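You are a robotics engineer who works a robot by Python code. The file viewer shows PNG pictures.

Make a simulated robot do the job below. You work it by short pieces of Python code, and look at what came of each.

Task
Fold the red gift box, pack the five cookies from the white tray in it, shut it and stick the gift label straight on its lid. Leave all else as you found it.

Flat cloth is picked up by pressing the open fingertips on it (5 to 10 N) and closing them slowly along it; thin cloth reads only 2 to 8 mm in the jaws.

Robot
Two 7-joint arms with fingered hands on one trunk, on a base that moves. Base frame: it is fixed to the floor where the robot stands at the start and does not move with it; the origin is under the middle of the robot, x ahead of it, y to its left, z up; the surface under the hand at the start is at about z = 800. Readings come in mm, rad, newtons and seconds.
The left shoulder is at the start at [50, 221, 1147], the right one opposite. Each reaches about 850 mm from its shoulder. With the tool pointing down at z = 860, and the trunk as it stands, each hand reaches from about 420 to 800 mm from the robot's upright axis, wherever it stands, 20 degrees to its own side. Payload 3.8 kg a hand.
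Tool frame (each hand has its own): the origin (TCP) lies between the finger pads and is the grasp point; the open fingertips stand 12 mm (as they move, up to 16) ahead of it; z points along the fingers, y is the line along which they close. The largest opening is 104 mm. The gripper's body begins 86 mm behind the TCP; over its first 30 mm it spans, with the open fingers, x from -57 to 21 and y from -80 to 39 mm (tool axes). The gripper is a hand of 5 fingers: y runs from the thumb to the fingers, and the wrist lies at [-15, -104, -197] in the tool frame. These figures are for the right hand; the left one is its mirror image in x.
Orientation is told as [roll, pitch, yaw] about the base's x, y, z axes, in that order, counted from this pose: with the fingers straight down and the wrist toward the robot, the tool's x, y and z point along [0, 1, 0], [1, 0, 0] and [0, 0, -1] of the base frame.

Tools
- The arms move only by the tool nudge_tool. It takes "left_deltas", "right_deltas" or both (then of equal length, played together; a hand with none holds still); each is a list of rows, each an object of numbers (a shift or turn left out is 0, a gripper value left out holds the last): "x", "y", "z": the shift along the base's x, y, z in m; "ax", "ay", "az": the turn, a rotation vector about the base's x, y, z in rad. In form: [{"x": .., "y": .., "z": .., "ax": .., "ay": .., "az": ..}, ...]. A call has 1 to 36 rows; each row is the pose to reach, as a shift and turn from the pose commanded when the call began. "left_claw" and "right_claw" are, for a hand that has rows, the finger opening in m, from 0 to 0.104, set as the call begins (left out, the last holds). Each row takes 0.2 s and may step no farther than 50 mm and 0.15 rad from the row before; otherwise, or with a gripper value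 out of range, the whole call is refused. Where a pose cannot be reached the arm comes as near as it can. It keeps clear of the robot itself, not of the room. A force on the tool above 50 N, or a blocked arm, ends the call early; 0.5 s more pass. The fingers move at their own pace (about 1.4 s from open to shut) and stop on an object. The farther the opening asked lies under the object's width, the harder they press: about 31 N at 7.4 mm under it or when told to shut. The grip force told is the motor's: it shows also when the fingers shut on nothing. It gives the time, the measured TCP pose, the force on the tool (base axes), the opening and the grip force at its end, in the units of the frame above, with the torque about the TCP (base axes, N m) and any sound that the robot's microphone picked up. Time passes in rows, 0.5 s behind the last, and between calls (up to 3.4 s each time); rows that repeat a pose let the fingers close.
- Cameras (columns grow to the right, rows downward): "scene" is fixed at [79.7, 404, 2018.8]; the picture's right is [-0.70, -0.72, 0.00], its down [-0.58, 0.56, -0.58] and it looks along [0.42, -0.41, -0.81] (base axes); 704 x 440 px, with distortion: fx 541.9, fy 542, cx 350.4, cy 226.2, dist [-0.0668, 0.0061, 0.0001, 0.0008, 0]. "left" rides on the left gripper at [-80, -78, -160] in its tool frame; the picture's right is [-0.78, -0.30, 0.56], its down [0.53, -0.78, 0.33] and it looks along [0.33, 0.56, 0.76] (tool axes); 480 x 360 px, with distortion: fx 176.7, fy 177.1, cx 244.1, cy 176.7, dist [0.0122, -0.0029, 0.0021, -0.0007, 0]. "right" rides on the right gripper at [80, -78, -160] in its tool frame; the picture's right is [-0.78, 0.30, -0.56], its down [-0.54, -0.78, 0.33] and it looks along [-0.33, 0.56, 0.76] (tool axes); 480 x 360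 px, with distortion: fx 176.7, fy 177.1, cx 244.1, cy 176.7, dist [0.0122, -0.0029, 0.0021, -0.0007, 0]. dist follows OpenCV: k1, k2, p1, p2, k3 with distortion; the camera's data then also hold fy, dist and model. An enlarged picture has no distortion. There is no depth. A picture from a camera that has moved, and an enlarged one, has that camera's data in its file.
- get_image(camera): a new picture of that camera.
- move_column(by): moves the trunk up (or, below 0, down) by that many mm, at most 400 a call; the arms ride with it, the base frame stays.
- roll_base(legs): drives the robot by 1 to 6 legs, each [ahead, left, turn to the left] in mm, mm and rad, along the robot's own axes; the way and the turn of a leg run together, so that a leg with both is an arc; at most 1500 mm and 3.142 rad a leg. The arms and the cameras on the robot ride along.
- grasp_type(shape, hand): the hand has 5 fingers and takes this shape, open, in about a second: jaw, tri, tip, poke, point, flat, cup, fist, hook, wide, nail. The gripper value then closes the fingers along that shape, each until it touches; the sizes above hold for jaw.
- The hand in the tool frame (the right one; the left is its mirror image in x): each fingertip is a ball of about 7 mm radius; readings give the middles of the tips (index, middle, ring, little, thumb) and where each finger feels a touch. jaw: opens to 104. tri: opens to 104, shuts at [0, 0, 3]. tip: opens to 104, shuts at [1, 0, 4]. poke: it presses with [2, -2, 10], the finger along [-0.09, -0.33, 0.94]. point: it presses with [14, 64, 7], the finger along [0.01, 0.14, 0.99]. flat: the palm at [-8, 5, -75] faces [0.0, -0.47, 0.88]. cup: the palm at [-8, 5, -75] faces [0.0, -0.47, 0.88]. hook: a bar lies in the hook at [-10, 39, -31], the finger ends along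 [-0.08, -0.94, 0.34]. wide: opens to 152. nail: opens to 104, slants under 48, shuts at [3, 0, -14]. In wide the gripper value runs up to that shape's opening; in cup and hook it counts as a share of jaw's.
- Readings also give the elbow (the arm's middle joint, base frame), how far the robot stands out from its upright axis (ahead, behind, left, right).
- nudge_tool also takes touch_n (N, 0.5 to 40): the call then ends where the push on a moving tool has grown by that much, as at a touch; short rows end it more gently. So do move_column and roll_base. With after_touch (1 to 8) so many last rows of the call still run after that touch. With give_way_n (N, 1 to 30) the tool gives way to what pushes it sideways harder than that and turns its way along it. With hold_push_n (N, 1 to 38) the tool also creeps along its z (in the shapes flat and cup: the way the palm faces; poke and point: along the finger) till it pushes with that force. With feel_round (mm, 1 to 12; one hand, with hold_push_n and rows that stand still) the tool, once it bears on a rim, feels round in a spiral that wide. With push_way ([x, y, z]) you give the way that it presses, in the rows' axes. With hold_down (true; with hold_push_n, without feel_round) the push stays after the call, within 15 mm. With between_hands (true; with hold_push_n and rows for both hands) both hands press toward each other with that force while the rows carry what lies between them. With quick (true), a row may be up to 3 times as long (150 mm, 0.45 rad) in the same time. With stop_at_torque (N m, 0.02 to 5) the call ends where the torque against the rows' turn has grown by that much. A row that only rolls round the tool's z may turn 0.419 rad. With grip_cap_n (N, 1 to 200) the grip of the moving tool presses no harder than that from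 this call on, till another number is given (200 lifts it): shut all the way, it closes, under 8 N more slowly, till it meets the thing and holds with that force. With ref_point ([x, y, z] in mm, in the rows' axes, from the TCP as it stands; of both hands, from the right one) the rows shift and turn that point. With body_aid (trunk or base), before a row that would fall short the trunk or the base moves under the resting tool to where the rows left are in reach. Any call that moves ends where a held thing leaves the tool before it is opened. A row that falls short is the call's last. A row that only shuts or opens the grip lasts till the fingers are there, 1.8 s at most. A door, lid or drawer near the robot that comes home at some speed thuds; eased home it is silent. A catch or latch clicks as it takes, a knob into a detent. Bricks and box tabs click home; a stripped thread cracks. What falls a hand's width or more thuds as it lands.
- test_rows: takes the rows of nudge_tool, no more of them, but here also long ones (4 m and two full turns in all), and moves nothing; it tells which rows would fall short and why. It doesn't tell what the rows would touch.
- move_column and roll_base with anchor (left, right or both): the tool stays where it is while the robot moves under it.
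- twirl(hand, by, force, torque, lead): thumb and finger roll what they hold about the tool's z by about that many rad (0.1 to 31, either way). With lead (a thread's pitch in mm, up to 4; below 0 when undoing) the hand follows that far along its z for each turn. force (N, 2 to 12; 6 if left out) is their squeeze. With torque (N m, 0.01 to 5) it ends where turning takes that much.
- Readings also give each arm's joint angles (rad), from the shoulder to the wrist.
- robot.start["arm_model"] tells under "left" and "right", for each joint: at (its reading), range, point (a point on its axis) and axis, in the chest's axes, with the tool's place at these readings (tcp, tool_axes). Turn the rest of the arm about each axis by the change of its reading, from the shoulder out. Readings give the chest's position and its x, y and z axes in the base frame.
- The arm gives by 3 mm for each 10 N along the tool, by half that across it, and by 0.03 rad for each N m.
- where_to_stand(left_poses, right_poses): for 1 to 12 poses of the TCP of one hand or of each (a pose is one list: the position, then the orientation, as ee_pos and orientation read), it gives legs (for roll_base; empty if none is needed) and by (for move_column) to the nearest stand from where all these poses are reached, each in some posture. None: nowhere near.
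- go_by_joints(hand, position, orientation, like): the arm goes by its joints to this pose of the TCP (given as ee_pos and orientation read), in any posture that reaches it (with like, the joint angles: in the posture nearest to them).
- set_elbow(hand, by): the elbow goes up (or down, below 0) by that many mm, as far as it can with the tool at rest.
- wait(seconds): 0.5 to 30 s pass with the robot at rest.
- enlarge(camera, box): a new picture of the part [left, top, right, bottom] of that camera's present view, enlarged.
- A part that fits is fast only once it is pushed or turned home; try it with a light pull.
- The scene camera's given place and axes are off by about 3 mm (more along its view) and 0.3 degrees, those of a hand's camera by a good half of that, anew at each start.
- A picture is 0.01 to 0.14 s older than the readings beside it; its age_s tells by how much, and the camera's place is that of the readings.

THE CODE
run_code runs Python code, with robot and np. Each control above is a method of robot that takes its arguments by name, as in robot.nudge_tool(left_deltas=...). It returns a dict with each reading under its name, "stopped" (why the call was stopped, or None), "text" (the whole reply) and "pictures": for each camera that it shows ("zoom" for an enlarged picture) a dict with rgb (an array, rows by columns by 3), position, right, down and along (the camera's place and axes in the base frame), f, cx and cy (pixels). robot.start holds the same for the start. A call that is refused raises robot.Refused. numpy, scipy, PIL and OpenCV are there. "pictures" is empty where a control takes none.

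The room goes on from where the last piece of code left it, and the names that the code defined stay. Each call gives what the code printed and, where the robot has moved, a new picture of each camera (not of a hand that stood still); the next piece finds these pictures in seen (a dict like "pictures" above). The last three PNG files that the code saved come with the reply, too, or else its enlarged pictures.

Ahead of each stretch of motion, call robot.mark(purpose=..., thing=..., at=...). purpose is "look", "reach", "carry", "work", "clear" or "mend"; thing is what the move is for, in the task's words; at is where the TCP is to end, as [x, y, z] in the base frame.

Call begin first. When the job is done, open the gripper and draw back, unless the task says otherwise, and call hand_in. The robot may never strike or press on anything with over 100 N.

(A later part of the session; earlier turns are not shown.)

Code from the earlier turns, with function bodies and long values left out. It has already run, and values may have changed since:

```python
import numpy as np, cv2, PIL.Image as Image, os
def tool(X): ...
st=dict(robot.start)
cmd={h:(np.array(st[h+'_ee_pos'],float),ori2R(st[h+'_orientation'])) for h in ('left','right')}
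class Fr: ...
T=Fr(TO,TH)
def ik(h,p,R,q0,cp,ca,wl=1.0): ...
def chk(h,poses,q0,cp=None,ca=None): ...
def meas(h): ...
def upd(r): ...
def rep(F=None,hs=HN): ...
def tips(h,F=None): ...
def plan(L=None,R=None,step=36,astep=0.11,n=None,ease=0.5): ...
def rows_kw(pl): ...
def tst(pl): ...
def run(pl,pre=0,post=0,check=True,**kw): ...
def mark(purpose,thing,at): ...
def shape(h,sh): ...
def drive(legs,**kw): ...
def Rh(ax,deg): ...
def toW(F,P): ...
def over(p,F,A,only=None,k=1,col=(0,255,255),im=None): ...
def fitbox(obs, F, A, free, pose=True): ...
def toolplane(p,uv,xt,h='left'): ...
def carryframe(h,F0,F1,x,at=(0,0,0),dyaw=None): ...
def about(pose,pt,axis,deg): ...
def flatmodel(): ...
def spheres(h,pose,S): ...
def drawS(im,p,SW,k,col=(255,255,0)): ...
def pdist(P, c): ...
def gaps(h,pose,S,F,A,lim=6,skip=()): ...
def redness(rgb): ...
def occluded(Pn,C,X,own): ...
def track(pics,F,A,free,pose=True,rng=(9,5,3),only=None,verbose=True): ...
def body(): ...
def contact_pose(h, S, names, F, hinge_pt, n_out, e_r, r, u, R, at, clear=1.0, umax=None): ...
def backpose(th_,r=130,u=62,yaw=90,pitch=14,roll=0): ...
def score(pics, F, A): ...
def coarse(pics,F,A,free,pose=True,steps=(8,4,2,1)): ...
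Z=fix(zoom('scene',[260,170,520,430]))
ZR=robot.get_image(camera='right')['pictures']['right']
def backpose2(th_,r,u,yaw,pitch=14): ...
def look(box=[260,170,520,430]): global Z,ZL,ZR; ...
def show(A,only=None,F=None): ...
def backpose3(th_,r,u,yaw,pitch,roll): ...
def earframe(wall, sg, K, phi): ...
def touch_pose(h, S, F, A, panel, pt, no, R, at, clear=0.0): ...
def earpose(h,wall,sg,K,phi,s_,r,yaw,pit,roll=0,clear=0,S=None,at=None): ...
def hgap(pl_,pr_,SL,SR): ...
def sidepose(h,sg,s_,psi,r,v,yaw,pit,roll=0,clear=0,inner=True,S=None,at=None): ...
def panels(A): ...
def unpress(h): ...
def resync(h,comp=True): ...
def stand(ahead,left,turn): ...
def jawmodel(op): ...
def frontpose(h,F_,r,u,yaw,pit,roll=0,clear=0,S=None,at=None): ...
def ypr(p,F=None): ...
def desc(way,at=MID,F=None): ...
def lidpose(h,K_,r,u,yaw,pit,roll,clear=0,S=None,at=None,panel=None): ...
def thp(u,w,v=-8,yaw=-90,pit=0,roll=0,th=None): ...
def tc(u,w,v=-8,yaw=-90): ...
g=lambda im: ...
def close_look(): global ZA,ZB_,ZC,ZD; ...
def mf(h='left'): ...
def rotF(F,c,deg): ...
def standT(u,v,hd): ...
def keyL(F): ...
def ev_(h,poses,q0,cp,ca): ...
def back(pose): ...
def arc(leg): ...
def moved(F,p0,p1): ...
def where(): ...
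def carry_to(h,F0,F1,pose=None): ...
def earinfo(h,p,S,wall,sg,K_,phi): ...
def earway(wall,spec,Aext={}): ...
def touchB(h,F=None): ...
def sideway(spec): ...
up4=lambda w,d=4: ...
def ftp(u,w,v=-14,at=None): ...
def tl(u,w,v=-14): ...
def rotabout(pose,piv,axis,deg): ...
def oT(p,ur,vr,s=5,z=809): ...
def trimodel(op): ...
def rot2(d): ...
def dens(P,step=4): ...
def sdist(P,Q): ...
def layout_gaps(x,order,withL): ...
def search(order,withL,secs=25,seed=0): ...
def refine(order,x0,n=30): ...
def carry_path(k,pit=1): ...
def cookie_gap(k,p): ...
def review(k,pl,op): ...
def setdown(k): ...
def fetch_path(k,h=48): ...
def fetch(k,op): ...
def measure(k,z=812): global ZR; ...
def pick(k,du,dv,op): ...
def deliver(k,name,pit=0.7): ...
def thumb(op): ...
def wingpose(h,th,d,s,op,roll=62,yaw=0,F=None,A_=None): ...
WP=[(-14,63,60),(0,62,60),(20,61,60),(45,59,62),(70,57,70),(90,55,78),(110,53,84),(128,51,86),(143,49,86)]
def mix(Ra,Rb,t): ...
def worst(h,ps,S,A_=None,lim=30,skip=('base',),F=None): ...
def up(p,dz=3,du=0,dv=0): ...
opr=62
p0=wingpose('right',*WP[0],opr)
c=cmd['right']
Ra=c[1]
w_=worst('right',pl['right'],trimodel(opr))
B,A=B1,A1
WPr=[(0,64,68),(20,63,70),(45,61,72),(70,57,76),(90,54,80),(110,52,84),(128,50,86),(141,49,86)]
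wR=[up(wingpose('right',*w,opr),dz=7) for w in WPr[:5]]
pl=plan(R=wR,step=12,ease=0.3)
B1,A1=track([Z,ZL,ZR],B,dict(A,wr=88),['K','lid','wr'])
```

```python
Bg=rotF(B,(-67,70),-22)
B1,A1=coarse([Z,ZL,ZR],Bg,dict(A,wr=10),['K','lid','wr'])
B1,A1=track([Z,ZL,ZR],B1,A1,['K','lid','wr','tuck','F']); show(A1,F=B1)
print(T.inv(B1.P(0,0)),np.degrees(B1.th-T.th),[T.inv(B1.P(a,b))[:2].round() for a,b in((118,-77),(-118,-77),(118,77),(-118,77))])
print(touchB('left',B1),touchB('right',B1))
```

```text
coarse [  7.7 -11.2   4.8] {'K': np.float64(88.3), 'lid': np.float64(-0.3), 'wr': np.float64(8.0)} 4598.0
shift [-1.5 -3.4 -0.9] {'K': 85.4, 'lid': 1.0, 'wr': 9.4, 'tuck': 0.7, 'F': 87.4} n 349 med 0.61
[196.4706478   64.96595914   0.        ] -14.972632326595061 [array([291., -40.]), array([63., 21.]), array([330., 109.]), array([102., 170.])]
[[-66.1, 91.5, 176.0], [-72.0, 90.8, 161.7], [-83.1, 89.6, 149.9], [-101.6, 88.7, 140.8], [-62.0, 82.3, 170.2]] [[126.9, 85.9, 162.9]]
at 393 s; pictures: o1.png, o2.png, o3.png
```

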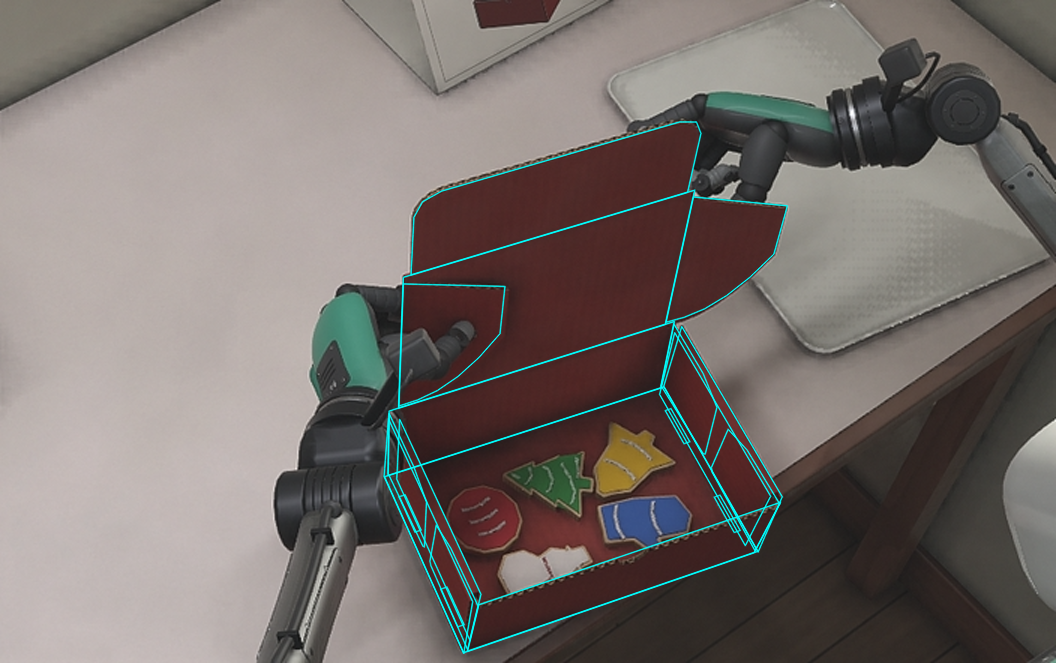

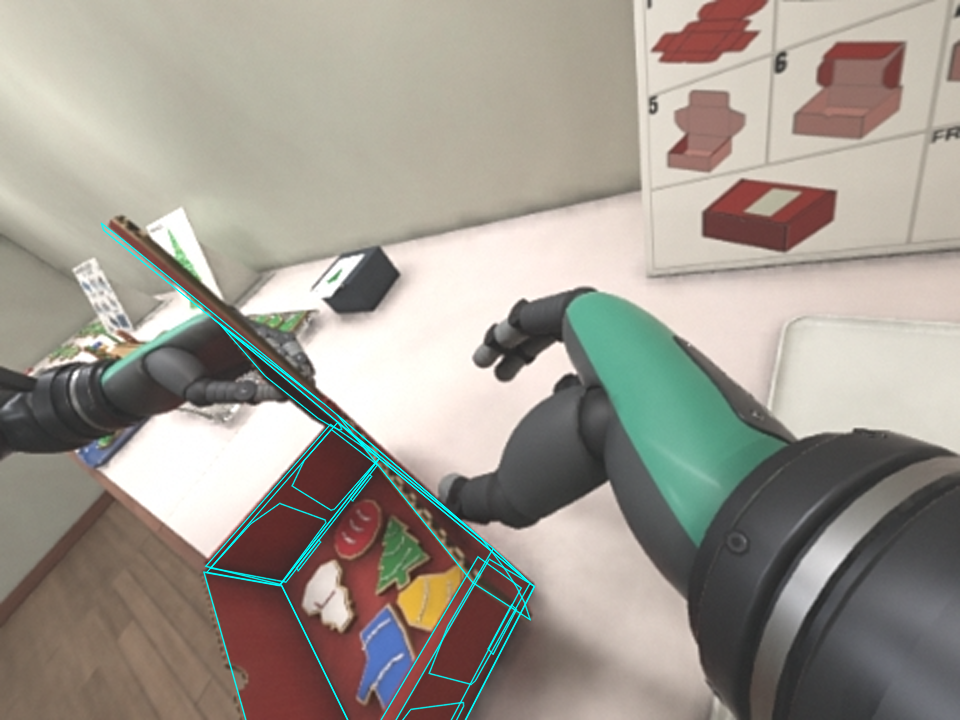

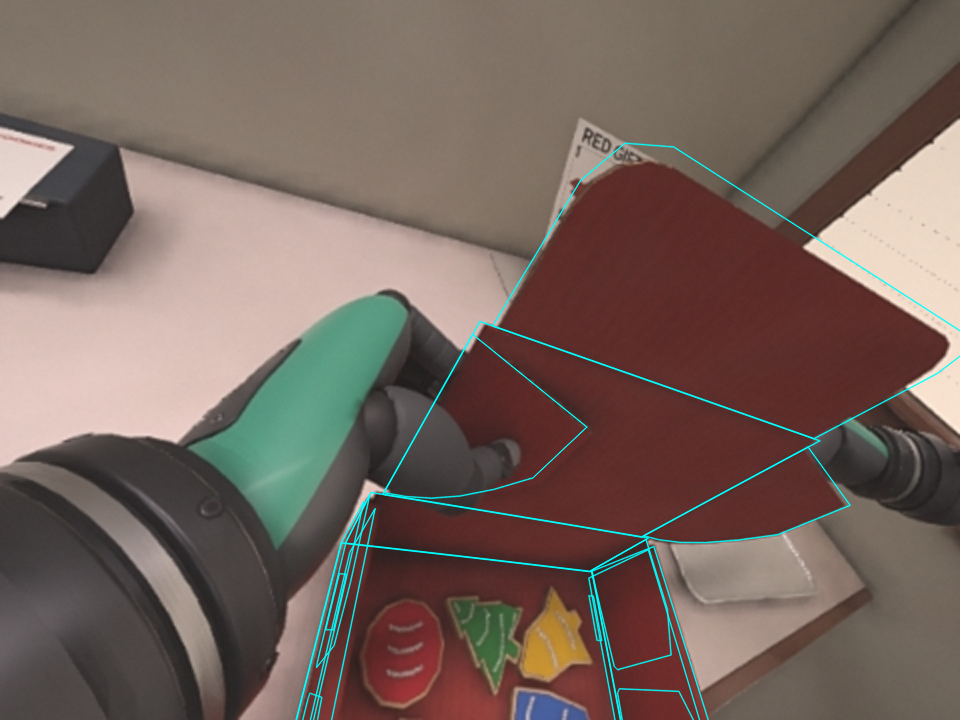

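```python
Bold=B; B,A=B1,A1
def edgepose(h,th,s,op,yaw,off=0,roll=62,F=None,A_=None):
    F=F or B; A_=A_ or A; sg=1
    k=np.radians(A_['K']); l=k+np.radians(A_['lid']); es=np.array([0,np.cos(l),np.sin(l)]); ed=np.array([0,-np.sin(l),np.cos(l)]); eo=np.array([sg,0,0.])
    H=np.array([sg*108,77+83.5*np.cos(k),2+83.5*np.sin(k)])+s*es; t=np.radians(th)
    E=H+73*(np.cos(t)*eo+np.sin(t)*ed); yv=np.array([-np.sin(np.radians(yaw)),np.cos(np.radians(yaw)),0])
    t1=[c for n,c,r in jawmodel(op) if n=='t1'][0]
    return F.pose(*(E+(11+off)*yv),yaw,0,roll,at=t1+np.array([0,0,3.]))
resync('left'); resync('right')
pv=meas('left')[0]; cL=cmd['left']; dyaw=13
L2=about(cL,pv,(0,0,1),dyaw); L2=(L2[0]+Bold.V(0,8,0),L2[1])
B2=rotF(B,B.inv(pv)[:2],dyaw+8); B2=Fr(B2.P(0,0)+Bold.V(0,8,0),B2.th)
print(T.inv(B2.P(0,0)),np.degrees(B2.th-T.th))
A2=dict(A,wr=2)
pe=up(edgepose('right',0,88,opr,-55,off=22,F=B2,A_=A2),dz=6); cR=cmd['right']
wR=[(cR[0]+Bold.V(22,45,3),mix(cR[1],pe[1],0.08)),(pe[0]+Bold.V(-22,18,-3),mix(cR[1],pe[1],0.55)),pe]
plR=plan(R=wR,step=25)['right']; n=len(plR)
f=np.clip((np.arange(1,n+1)-2)/(n-3),0,1); f=3*f**2-2*f**3
plL=[(about(cL,pv,(0,0,1),dyaw*x)[0]+Bold.V(0,8*x,0),about(cL,pv,(0,0,1),dyaw*x)[1]) for x in f]
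for i,(p,x) in enumerate(zip(plR,f)):
    Fi=rotF(B,B.inv(pv)[:2],dyaw*x+8*min(1,(i+1)/4)); Fi=Fr(Fi.P(0,0)+Bold.V(0,8*x,0),Fi.th)
    print(i,gaps('right',p,trimodel(opr),Fi,A2,lim=25),end='; ')
pl={'left':plL,'right':plR}; print(tst(pl))
q=chk('right',plR[::3]+[up(edgepose('right',t,88,opr,-55,F=B2,A_=A2),dz=6) for t in (0,25,45)],np.array(st['right_joint angles']))
```

```text
[232.71215049  95.75169731   0.        ] 6.02736767340494
0 {'lid': ('t0', 13.0), 'wr': ('t1', 3.1)}; 1 {'lid': ('t0', 20.9), 'wr': ('t1', 11.6)}; 2 {'wr': ('t1', 19.9)}; 3 {}; 4 {}; 5 {}; 6 {}; 7 {}; 8 {}; 9 {}; 10 {}; 11 {'wr': ('t1', 22.7)}; every row is in reach
   r [ 0.45  0.64 -0.13  1.81  1.4  -1.    0.58] err 0.0 elbow [  68. -566.  933.] wrist [ 377. -539. 1043.]
   r [ 0.56  0.67 -0.2   1.66  1.37 -0.91  0.63] err 0.0 elbow [  89. -574.  949.] wrist [ 404. -559. 1045.]
   r [ 0.55  0.66 -0.18  1.67  0.96 -0.78  1.04] err 0.0 elbow [  88. -572.  946.] wrist [ 402. -559. 1045.]
   r [ 0.44  0.51 -0.08  1.84  0.43 -0.89  1.41] err 0.0 elbow [  75. -535.  912.] wrist [ 376. -518. 1046.]
   r [ 0.35  0.42 -0.07  2.    0.16 -1.    1.58] err 0.0 elbow [  60. -508.  892.] wrist [ 348. -475. 1047.]
   r [ 0.25  0.42 -0.05  2.13  0.14 -1.03  1.59] err 0.0 elbow [  35. -507.  886.] wrist [ 318. -467. 1049.]
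   r [ 0.2   0.4  -0.05  2.21  0.1  -1.07  1.62] err 0.0 elbow [  20. -501.  881.] wrist [ 298. -451. 1050.]
at 393 s; pictures: scene
```

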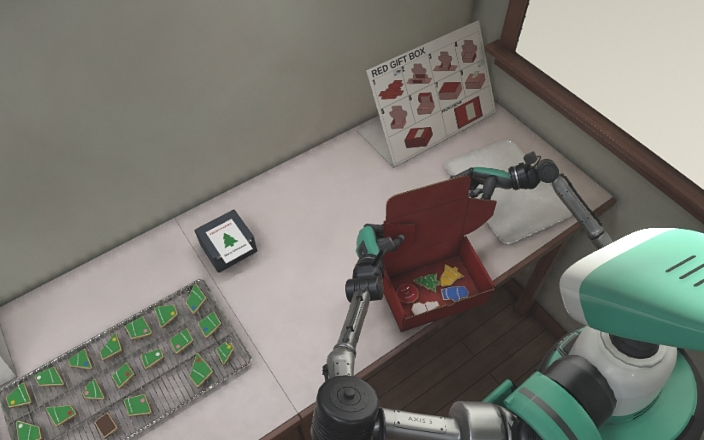

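```python
mark('mend','turn the gift box back onto the table',pe[0])
r=run(pl,left_claw=0.0,grip_cap_n=30); rep(B2)
r=run({'left':[cmd['left']]*3},hold_push_n=20,hold_down=True,push_way=[0,0,-1],check=False); rep(B2,['left'])
look([330,140,510,335]); B1,A1=coarse([Z,ZL,ZR],B2,A2,['K','lid','wr']); B1,A1=track([Z,ZL,ZR],B1,A1,['K','lid','wr','tuck']); show(A1,F=B1)
print(T.inv(B1.P(0,0)),np.degrees(B1.th-T.th),touchB('left',B1))
```

```text
t 396.0 stopped: None
  left uvw [-73.   98.2 171.7] ypr [ 10.2   0.6 -62.6] err [0.9 2.1 1.8] F [-3.   1.5 16.4] M [-0.02, 0.1, -0.31] w 0.0 30.3 q [ 2.27  0.69 -2.56  1.97  2.64  0.44  0.6 ]
  right uvw [233.3 144.7 167.3] ypr [-55.1  -0.   61.7] err [ 0.3  1.5 -0.7] F [ 0.  -0.3  0.6] M [-0.03, -0.01, -0.02] w 61.9 0.1 q [ 0.38  0.25  0.05  1.94  0.18 -1.    1.35]
  | left_touch: [[-6.4, -4.1, 1.4], [10.0, -3.8, 3.0], [27.9, -1.7, -1.4], [42.9, 1.5, -14.2], [-0.8, -14.0, 2.8]]
t 396.7 stopped: None
  left uvw [-73.1  99.7 171.8] ypr [ 10.5   0.7 -62.9] err [-0.9  0.7  3.4] F [-2.1  1.1 20.3] M [0.03, 0.08, -0.32] w 0.0 29.6 q [ 2.26  0.69 -2.56  1.96  2.64  0.45  0.6 ]
  | left_mean force: [1.23, 2.76, 17.32]
  | left_touch: [[-6.4, -4.6, 1.3], [13.0, -3.7, 2.8], [26.5, -2.7, -1.5], [41.1, 0.8, -13.9], [-1.1, -13.9, 2.8]]
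  | right_mean force: [0.32, -0.06, -0.24]
coarse [-5.6  0.  -2. ] {'K': np.float64(85.4), 'lid': np.float64(1.0), 'wr': np.float64(4.0)} 4425.0
shift [-0.7  2.2 -1.6] {'K': 86.1, 'lid': 0.2, 'wr': 0.3, 'tuck': 1.4} n 217 med 0.74
[226.28713874  97.28094599   0.        ] 2.460434265239624 [[-67.7, 89.6, 176.9], [-75.3, 88.9, 158.9], [-85.2, 87.5, 148.9], [-103.3, 86.7, 141.6], [-66.5, 80.4, 171.3]]
at 397 s; pictures: scene, right, left, o1.png, o2.png, o3.png
```

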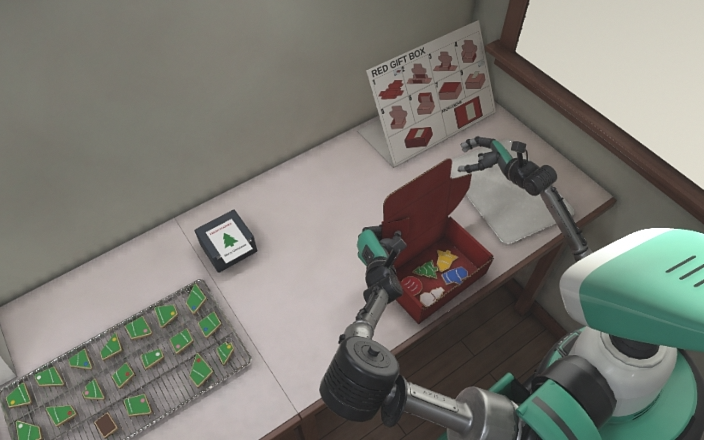

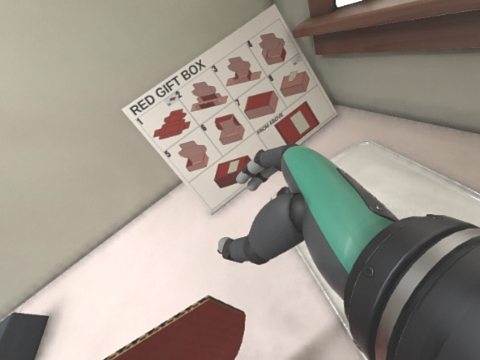

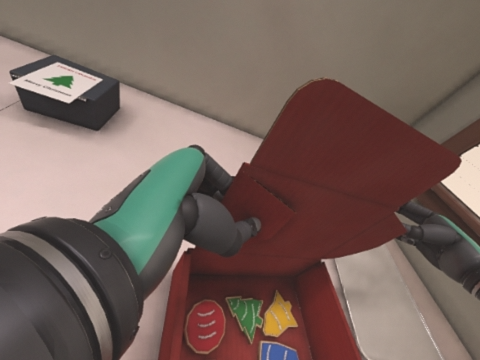

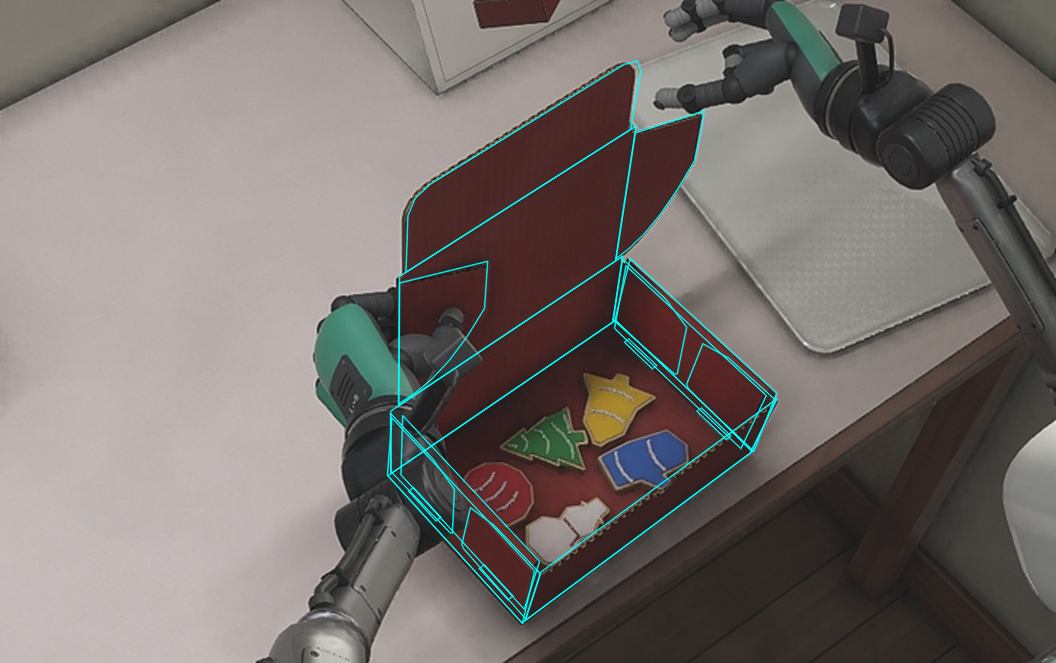

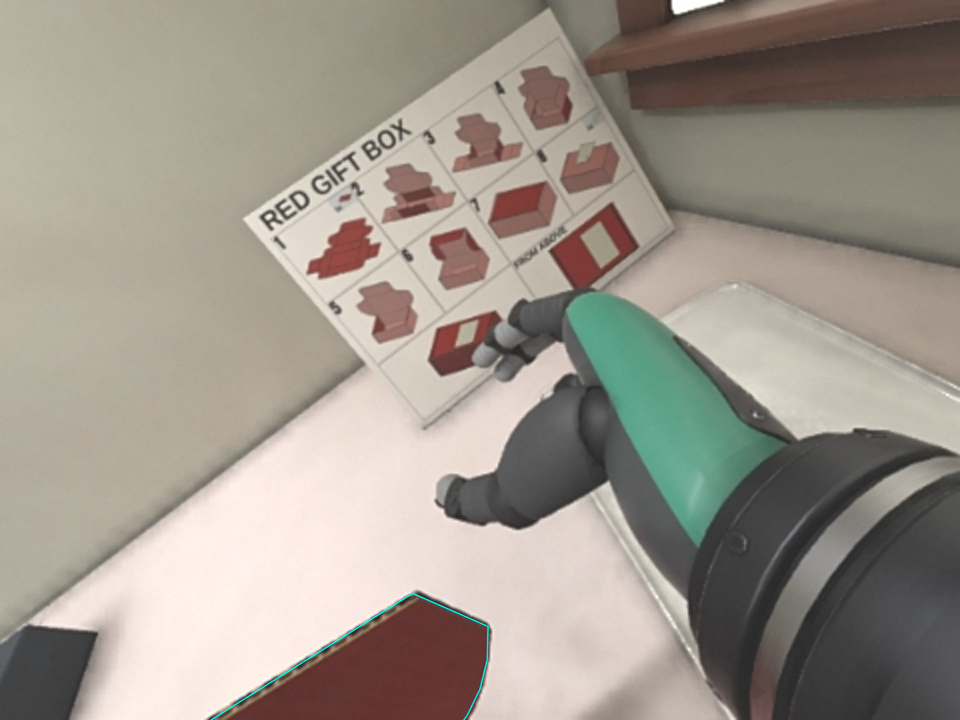

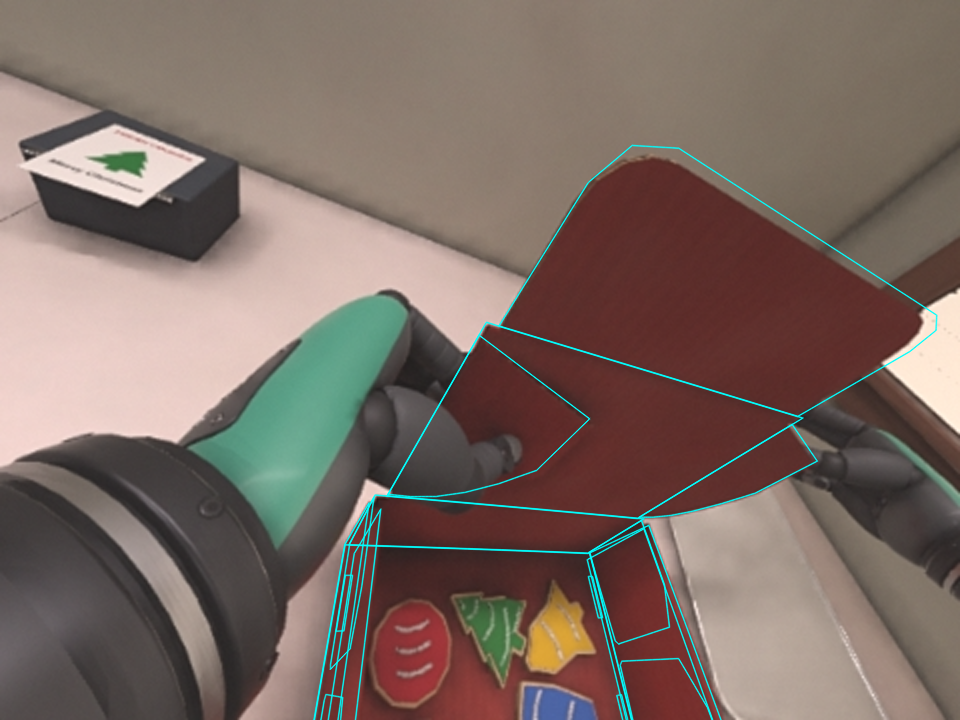

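```python
B,A=B1,A1
wR=[up(edgepose('right',0,88,opr,-55,off=8),dz=1)]+[up(edgepose('right',t,88,opr,-55,off=-1),dz=1) for t in (4,20,36,52)]
pl=plan(R=wR,step=10,ease=0.3); print(len(pl['right']))
mark('work','right wing of the gift box',wR[-1][0])
r=run(pl); rep(B); print(touchB('left'),touchB('right'))
look([330,140,510,335]); B1,A1=coarse([Z,ZL,ZR],B,dict(A,wr=35),['K','lid','wr']); B1,A1=track([Z,ZL,ZR],B1,A1,['K','lid','wr']); show(A1,F=B1)
```

```text
11
t 399.4 stopped: None
  left uvw [-72.8  92.9 171.6] ypr [ 13.9   0.9 -62.8] err [-1.1  0.7  3.2] F [-3.5 -0.4 19. ] M [0.01, 0.05, -0.34] w 0.0 29.8 q [ 2.26  0.69 -2.56  1.97  2.64  0.45  0.6 ]
  right uvw [186.7  73.2 166. ] ypr [-54.8  -0.1  62.1] err [ 0.4  1.2 -0.7] F [ 2.  -0.5 -0.8] M [0.02, 0.01, 0.05] w 62.8 0.1 q [ 0.13  0.23 -0.04  2.28 -0.05 -1.1   1.55]
  | left_touch: [[-6.2, -4.4, 0.4], [13.7, -4.1, 3.2], [26.8, -2.2, -2.4], [42.2, 0.7, -14.2], [-1.4, -12.3, 2.7]]
  | right_touch: [-, -, -, -, [2.1, -55.1, -18.6]]
[[-68.6, 89.3, 176.9], [-75.2, 88.3, 157.9], [-86.3, 87.7, 148.8], [-104.1, 86.4, 140.6], [-66.9, 81.7, 171.4]] [[150.6, 28.9, 176.7]]
coarse [  0.  -11.2  -2.5] {'K': np.float64(78.1), 'lid': np.float64(4.2), 'wr': np.float64(59.0)} 7855.0
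shift [0.6 6.4 2.8] {'K': 80.9, 'lid': 5.9, 'wr': 58.9} n 224 med 0.68
at 399 s; pictures: scene, right, o1.png, o2.png, o3.png
```

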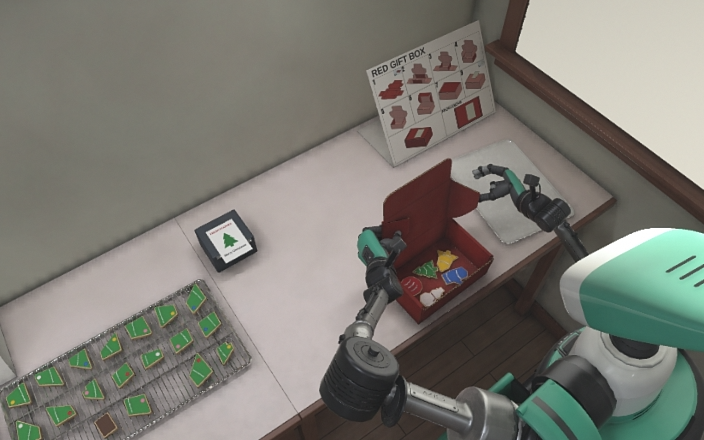

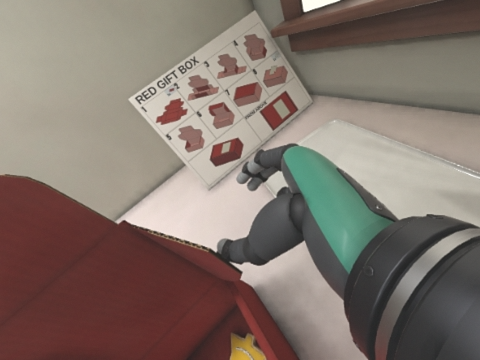

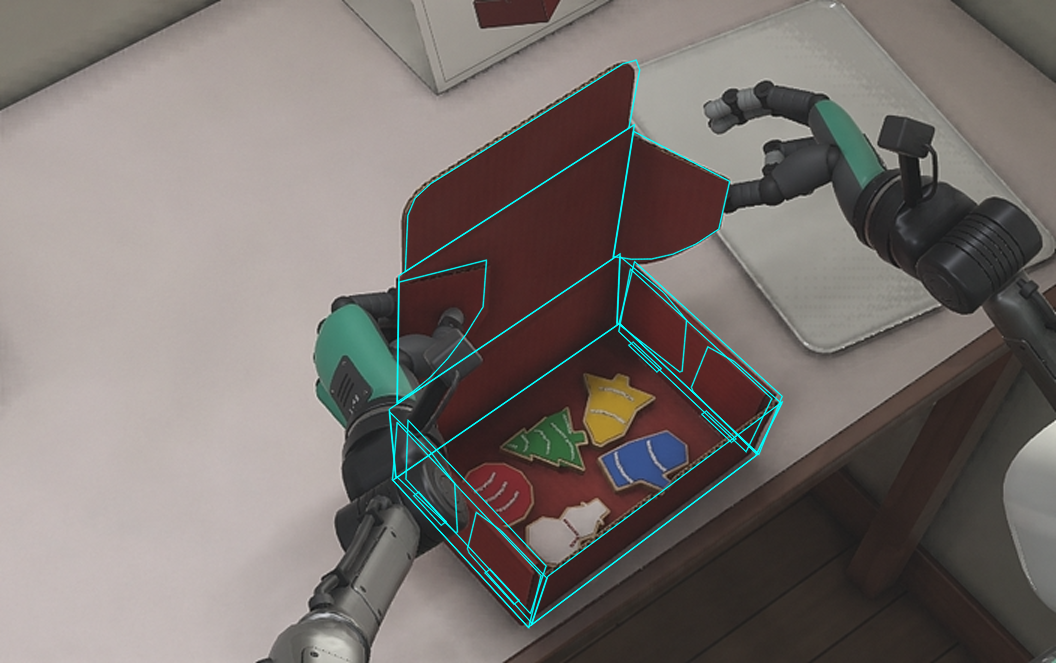

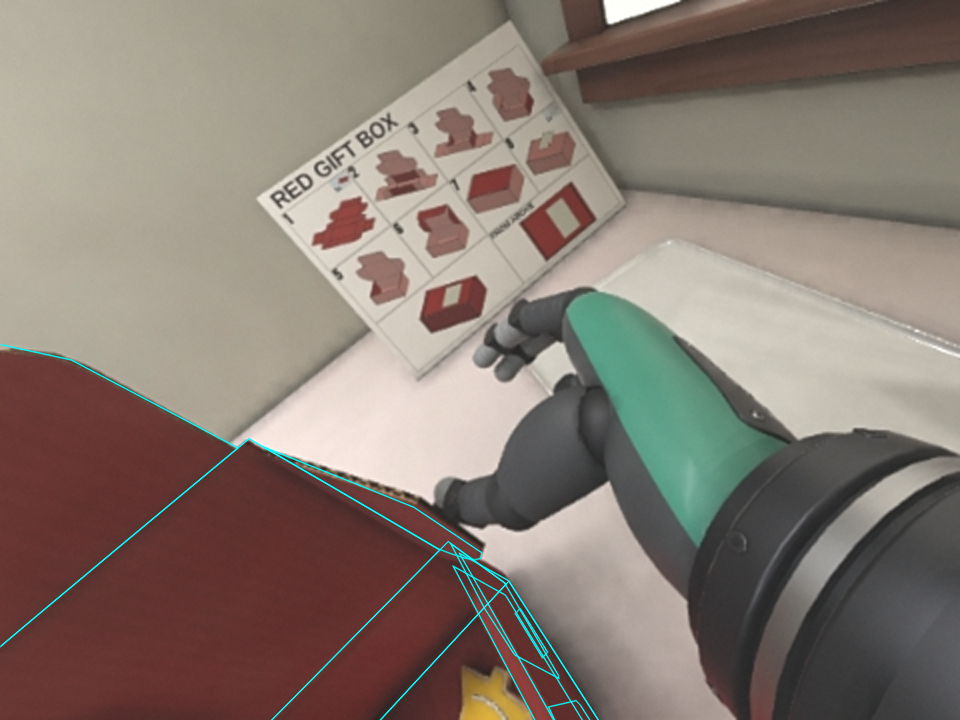

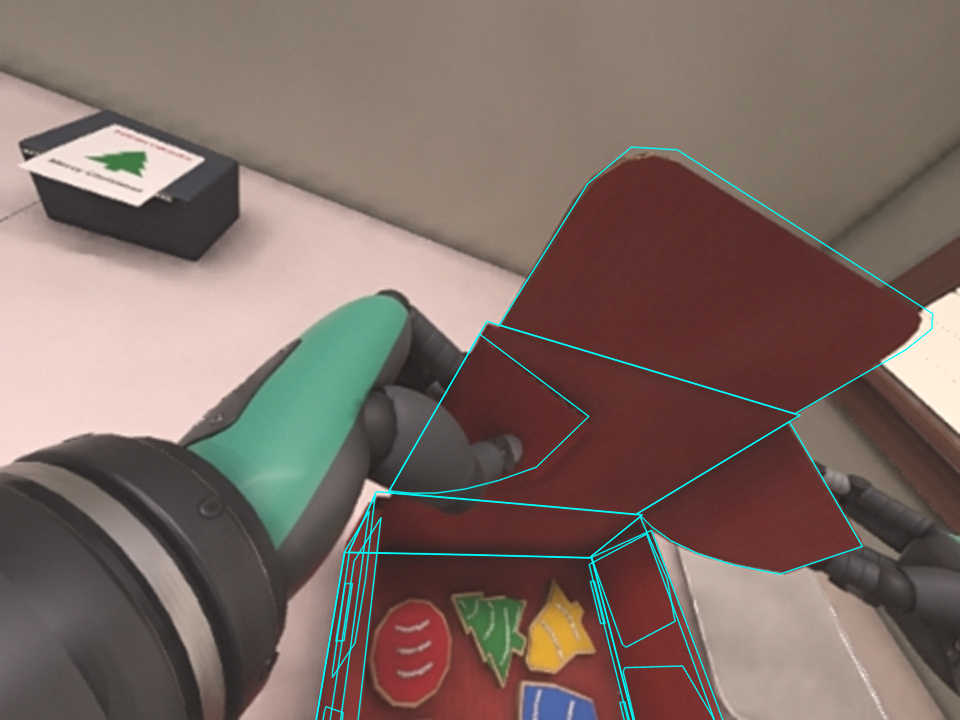

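```python
A=dict(A,wr=58)
WPr=[(72,55,82,-48),(92,54,83,-32),(110,52,84,-16),(128,50,86,-5),(142,49,86,0)]
wR=[up(wingpose('right',t,d,s,opr,yaw=y),dz=3,dv=1) for t,d,s,y in WPr]
for w,p in zip(WPr,wR): print(w[0],gaps('right',p,trimodel(opr),B,dict(A,wr=w[0]),lim=15))
pl=plan(R=wR,step=13,ease=0.3); print(len(pl['right']))
r=run(pl); rep(B); print(touchB('right'))
m=B.inv(meas('right')[0]); c=cmd['right']
tgt=(c[0]+B.V(66-m[0],87-m[1],0),c[1])
pl=plan(R=[tgt],n=4,ease=0); 
r=run(pl,post=12,right_claw=0.0,grip_cap_n=12); rep(B); print(touchB('left'),touchB('right'))
```

```text
72 {'wr': ('t0', -0.7)}
92 {'wr': ('t0', -0.6)}
110 {'wr': ('t0', -0.3)}
128 {'wr': ('t0', -0.1)}
142 {'wr': ('t0', 0.0), 'lid': ('r1', 3.9)}
12
t 402.3 stopped: None
  left uvw [-72.8  93.5 171.3] ypr [ 13.9   0.9 -62.8] err [-0.5  0.6  2.9] F [-4.   3.4 18.9] M [0.01, 0.05, -0.33] w 0.0 29.1 q [ 2.26  0.69 -2.56  1.96  2.64  0.45  0.6 ]
  right uvw [ 76.3  90.4 177.3] ypr [-0.1  0.3 61.8] err [ 0.6  0.7 -0.4] F [ 0.3 -0.5 -1.1] M [0.0, -0.03, 0.03] w 65.0 0.1 q [ 0.53  0.53 -0.2   1.81  1.24 -1.    0.7 ]
  | left_touch: [[-5.6, -3.7, 1.4], [12.8, -3.9, 3.5], [27.3, -1.7, -2.2], [42.1, 0.7, -14.4], [-1.3, -13.3, 3.0]]
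  | right_touch: [-, -, -, -, [2.8, -33.7, 6.5]]
[[69.2, 56.7, 176.5]]
t 406.1 stopped: None
  left uvw [-70.7  90.5 171.3] ypr [ 13.5   0.7 -62.8] err [-3.8 -1.1  2.9] F [-3.9 -4.1 20.2] M [-0.04, 0.06, -0.56] w 0.0 30.1 q [ 2.26  0.7  -2.56  1.97  2.63  0.44  0.6 ]
  right uvw [ 67.5  88.3 176.9] ypr [-0.4  0.3 61.9] err [ 1.7 -0.9 -0.8] F [0.6 6.3 0.1] M [0.01, -0.03, 0.01] w 5.5 12.1 q [ 0.53  0.52 -0.22  1.83  1.2  -0.99  0.73]
  | left_mean force: [-1.07, 4.38, 20.47]
  | left_touch: [[-6.4, -4.7, 0.9], [13.9, -4.1, 2.7], [28.2, -1.0, -1.8], [42.1, 2.1, -13.7], [-0.7, -13.5, 3.1]]
  | right_mean force: [2.78, -3.95, -0.3]
  | right_touch: [[6.5, -7.2, 2.4], [-9.4, -7.7, 2.4], -, -, [-1.4, -16.1, 2.0]]
[[-65.9, 86.7, 176.5], [-73.6, 85.7, 157.7], [-84.6, 86.4, 147.0], [-101.8, 85.6, 140.1], [-64.5, 78.1, 170.3]] [[62.3, 81.1, 181.5], [69.7, 80.6, 167.4], [66.3, 72.2, 174.6]]
at 406 s; pictures: scene, right
```

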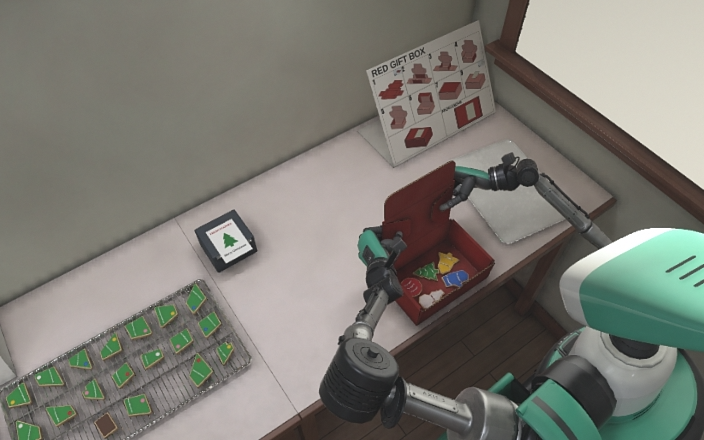

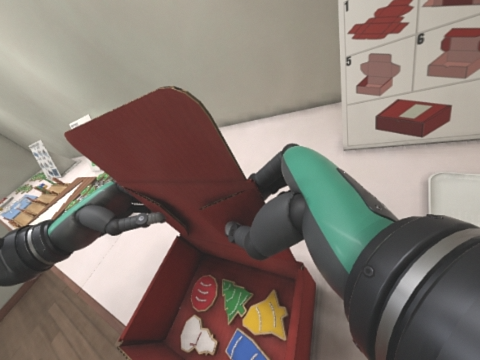

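```python
look([330,140,510,335])
_p2=panels
TL=77.
def panels(A):
    out=_p2(A); P=out['tuck'].copy(); e=P[2]-P[1]; e/=np.linalg.norm(e); P[2:]-=e*(77-A.get('TL',TL)); out['tuck']=P; return out
B1,A1=track([Z,ZL,ZR],B,dict(A,wr=172,wl=174,TL=74),['K','lid','tuck','TL','F']); show(A1,F=B1)
print(T.inv(B1.P(0,0)),np.degrees(B1.th-T.th),touchB('left',B1),touchB('right',B1))
print(B.inv(st['left_elbow']),B.inv(st['right_elbow']))
```

```text
shift [-4.  -5.6 -2.4] {'K': 86.2, 'lid': 0.3, 'tuck': -0.8, 'TL': 73.6, 'F': 86.9} n 354 med 0.65
[222.573948    91.53393825   0.        ] 0.09245036251596028 [[-65.8, 89.6, 176.5], [-73.4, 88.3, 157.7], [-84.4, 88.6, 147.0], [-101.5, 87.0, 140.1], [-64.0, 81.1, 170.3]] [[62.6, 89.3, 181.5], [70.1, 89.2, 167.4], [67.0, 80.6, 174.6]]
[-422.2183848  -223.10838544  452.        ] [ 336.74883449 -304.46838817  123.3       ]
at 406 s; pictures: o1.png, o2.png, o3.png
```

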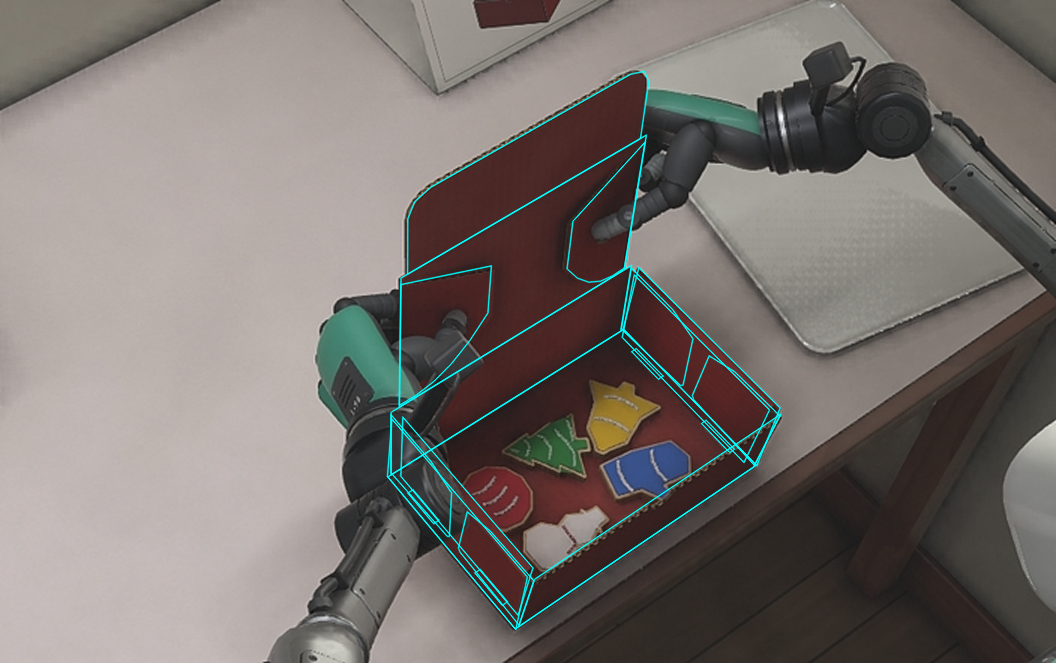

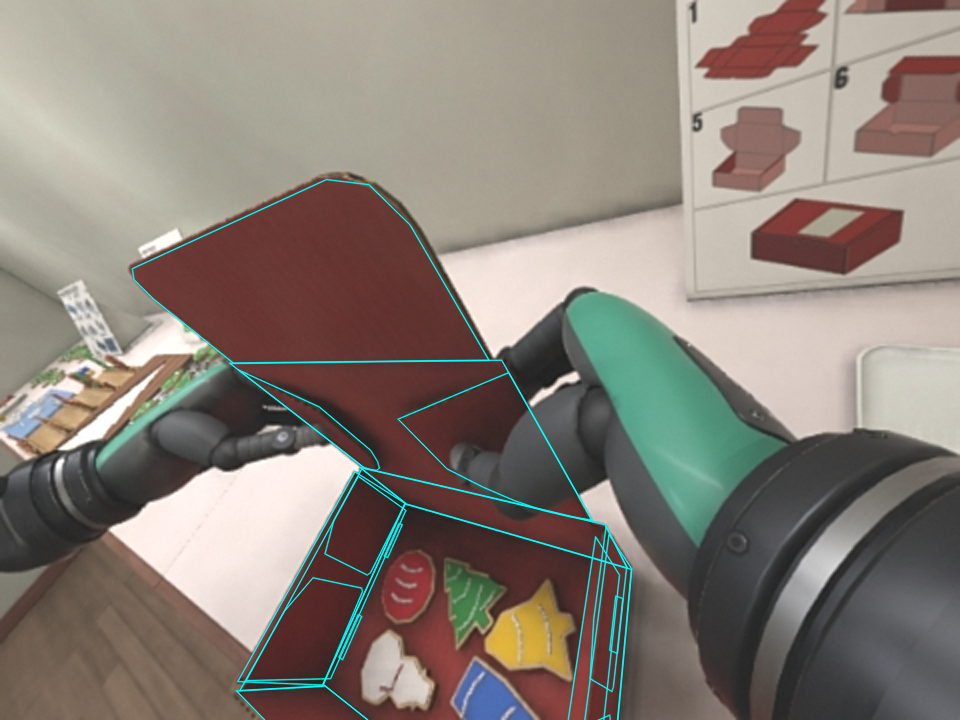

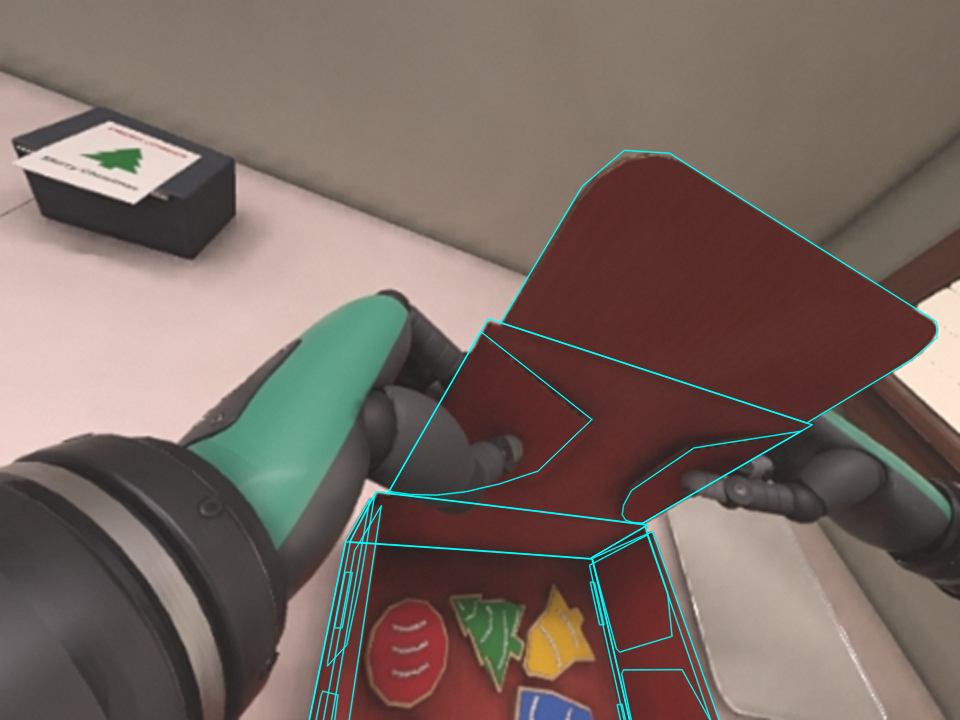

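```python
B,A=B1,A1; TL=74.; A['TL']=74.
def lidfr(ph,A_=None):
    A_=A_ or A; k=np.radians(A_['K']); p=np.radians(ph)
    return np.array([0,77+83.5*np.cos(k),2+83.5*np.sin(k)]),np.array([0,-np.sin(p),np.cos(p)]),np.array([0,-np.cos(p),-np.sin(p)])
def Aof(ph,ta,**k): return dict(A,lid=ph+90-A['K'],tuck=ta,**k)
def tuckpose(ph,ta,dist,pit,op,u=0,off=0,yaw=0,F=None):
    H,es,ed=lidfr(ph); t=np.radians(ta); c=H+150.5*es+dist*(np.cos(t)*es+np.sin(t)*ed)+(8.9+off)*(np.sin(t)*es-np.cos(t)*ed); c[0]=u
    return (F or B).pose(*c,yaw,pit,0,at=thumb(op))
def tuckedge(ph,ta,pit,op,u=0,off=0,yaw=0,F=None):
    H,es,ed=lidfr(ph); t=np.radians(ta); E=H+150.5*es+TL*(np.cos(t)*es+np.sin(t)*ed); E[0]=u; p=np.radians(pit)
    t1=[c for n,c,r in jawmodel(op) if n=='t1'][0]
    return (F or B).pose(*(E+(11+off)*np.array([0,np.cos(p),np.sin(p)])),yaw,pit,0,at=t1+np.array([0,0,3.]))
ph0=A['K']+A['lid']-90; print(ph0)
opt=52
pe=tuckedge(ph0,0,52,opt,u=0,off=14)
rel=[up(wingpose('right',t,d,86,opt),dz=1,dv=2) for t,d in ((140,46),(120,48),(98,50))]
Ra=cmd['right'][1]
wR=rel+[(B.P(150,66,205),mix(Ra,pe[1],0.08)),(B.P(152,92,290),mix(Ra,pe[1],0.4)),(B.P(95,122,345),mix(Ra,pe[1],0.8)),pe]
pl=plan(R=wR,step=30); print(len(pl['right']),B.inv(pe[0]),worst('right',pl['right'][5:],trimodel(opt),dict(A,wr=90)),tst(pl))
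SL=jawmodel(2); pL=meas('left')
print(min(hgap(pL,p,SL,trimodel(opt)) for p in pl['right']))
q=chk('right',pl['right'][::4],np.array(st['right_joint angles']))
H=toW(B,lidfr(0)[0])
def Lrot(ph,p0=None,f=1.0):
    p0=p0 or pL; a=about(p0,H,B.eu,ph-ph0); b=about(p0,H,B.eu,(ph-ph0)*f); return (a[0],b[1])
path=[(ph0,20,None,52),(ph0,45,None,52),(ph0,75,54,46),(ph0,100,54,40),(15,103,54,36),(35,103,54,34),(50,103,54,36),(60,103,52,42),(66,102,50,46)]
for ph,ta,d,pit in path:
    p=tuckedge(ph,ta,pit,opt) if d is None else tuckpose(ph,ta,d,pit,opt); l=Lrot(ph); A_=Aof(ph,ta,wr=100,wl=174)
    print(round(ph),ta,B.inv(p[0]).round(),gaps('right',p,trimodel(opt),B,A_,lim=14),'L',gaps('left',l,SL,B,A_,lim=20,skip=('lid','wl')),hgap(l,p,SL,trimodel(opt)))
    q,e,pts=ik('right',p[0],p[1],q,st['chest position'],st['chest axes']); print('    ',q.round(2),round(e,1),B.inv(pts[3]).round())
print(tst({'left':[Lrot(x) for x in np.linspace(0,66,14)]}))
chk('left',[Lrot(x) for x in (0,15,30,45,55,66)],np.array(st['left_joint angles']))
```

```text
-3.488295823978291
19 [  3.         150.03676935 349.12630163] {'lid': ('i0', 29.9, 0), 'tuck': ('t0', 4.7, 9)} every row is in reach
(58.2, 'cam', 'cam')
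   r [ 0.51  0.67 -0.28  1.88  1.25 -0.88  0.82] err 0.0 elbow [  79. -569.  940.] wrist [ 377. -489. 1055.]
   r [ 0.41  0.87 -0.11  1.97  1.42 -0.9   0.72] err 0.0 elbow [  41. -612.  973.] wrist [ 340. -547. 1094.]
   r [ 0.73  1.01 -0.31  2.12  0.99 -0.95  1.02] err 0.0 elbow [  73. -637. 1029.] wrist [ 324. -495. 1187.]
   r [ 1.05  0.83 -0.62  2.17  0.42 -1.22  1.11] err 0.0 elbow [ 144. -606. 1040.] wrist [ 323. -395. 1218.]
   r [ 1.16  0.5  -0.84  2.03 -0.07 -1.37  1.02] err 0.0 elbow [ 210. -530. 1026.] wrist [ 350. -286. 1198.]
-3 20 [  3. 116. 335.] {'tuck': ('t1', -0.1)} L {} (61.2, 'cam', 'cam')
     [ 1.    0.29 -0.81  2.05 -0.35 -1.42  0.87] 0.0 [ 270. -185.  178.]
-3 45 [  3.  88. 320.] {'tuck': ('t1', -0.1)} L {} (71.5, 'cam', 'cam')
     [ 0.85  0.22 -0.77  2.14 -0.47 -1.42  0.78] 0.0 [ 253. -212.  142.]
-3 75 [ -0.  64. 287.] {'tuck': ('t0', -1.0)} L {} (79.9, 'cam', 'cam')
     [ 0.74  0.16 -0.75  2.19 -0.48 -1.48  0.71] 0.0 [ 238. -234.  121.]
-3 100 [ -0.  61. 261.] {'tuck': ('t0', -0.6)} L {'tuck': ('t3', 8.0)} (76.3, 'cam', 'cam')
     [ 0.72  0.15 -0.74  2.18 -0.43 -1.53  0.69] 0.0 [ 233. -239.  117.]
15 103 [ -0.  17. 235.] {'lid': ('m0', 11.7), 'tuck': ('t0', -0.2)} L {'tuck': ('t3', 6.7)} (62.2, 'cam', 'cam')
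     [ 0.56  0.08 -0.75  2.29 -0.53 -1.59  0.62] 0.0 [ 217. -278.   90.]
35 103 [  0. -21. 195.] {'lid': ('i0', 2.8), 'tuck': ('t0', 0.1)} L {'tuck': ('t3', 6.7)} (65.2, 'i0', 'i0')
     [ 0.35  0.07 -0.8   2.37 -0.66 -1.53  0.6 ] 0.0 [ 215. -336.   67.]
50 103 [ -0. -40. 159.] {'lid': ('m0', 0.5), 'tuck': ('t0', 0.3)} L {'tuck': ('t3', 6.7)} (56.2, 'i0', 'i0')
     [ 0.19  0.13 -0.85  2.39 -0.8  -1.39  0.68] 0.0 [ 233. -384.   57.]
60 103 [  0. -49. 137.] {'lid': ('m0', 1.1), 'tuck': ('t0', 0.4)} L {'tuck': ('t3', 6.7), 'eFl': ('t3', 10.6), 'Sl': ('t3', 6.2), 'Il': ('t3', 9.0), 'table': ('w2', -8.0)} (54.0, 'i0', 'i0')
     [ 0.08  0.22 -0.89  2.36 -0.97 -1.24  0.85] 0.0 [ 259. -415.   57.]
66 102 [  0. -53. 125.] {'lid': ('m0', 2.2), 'tuck': ('t0', 0.4), 'F': ('t0', 6.4)} L {'tuck': ('t3', 7.1), 'eFl': ('t3', -2.3), 'Sl': ('t3', -7.0), 'Il': ('t3', -1.8), 'F': ('t3', 13.6), 'table': ('w2', -29.1)} (53.5, 'i0', 'i0')
     [ 0.04  0.27 -0.91  2.33 -1.09 -1.16  0.97] 0.0 [ 273. -427.   60.]
every row is in reach
   l [ 2.06  0.86 -2.32  1.99  2.76  0.43  0.23] err 0.0 elbow [ 261.  239. 1200.] wrist [ 404.   -9. 1038.]
   l [ 1.5   1.04 -1.82  2.06  2.45  0.53 -0.  ] err 0.0 elbow [ 231.  273. 1106.] wrist [370.  -4. 994.]
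   l [ 0.88  1.03 -1.29  2.04  1.91  0.53  0.05] err 0.0 elbow [ 189.  276. 1024.] wrist [349.  -0. 943.]
   l [ 0.62  0.93 -1.12  1.93  1.32  0.65  0.31] err 0.0 elbow [164. 262. 981.] wrist [341.   1. 887.]
   l [ 0.49  0.84 -1.02  1.81  0.98  0.77  0.45] err 0.0 elbow [149. 245. 953.] wrist [344.   1. 850.]
   l [ 0.42  0.72 -0.93  1.64  0.67  0.94  0.56] err 0.0 elbow [140. 220. 927.] wrist [354.  -1. 810.]
at 406 s; pictures: scene
```

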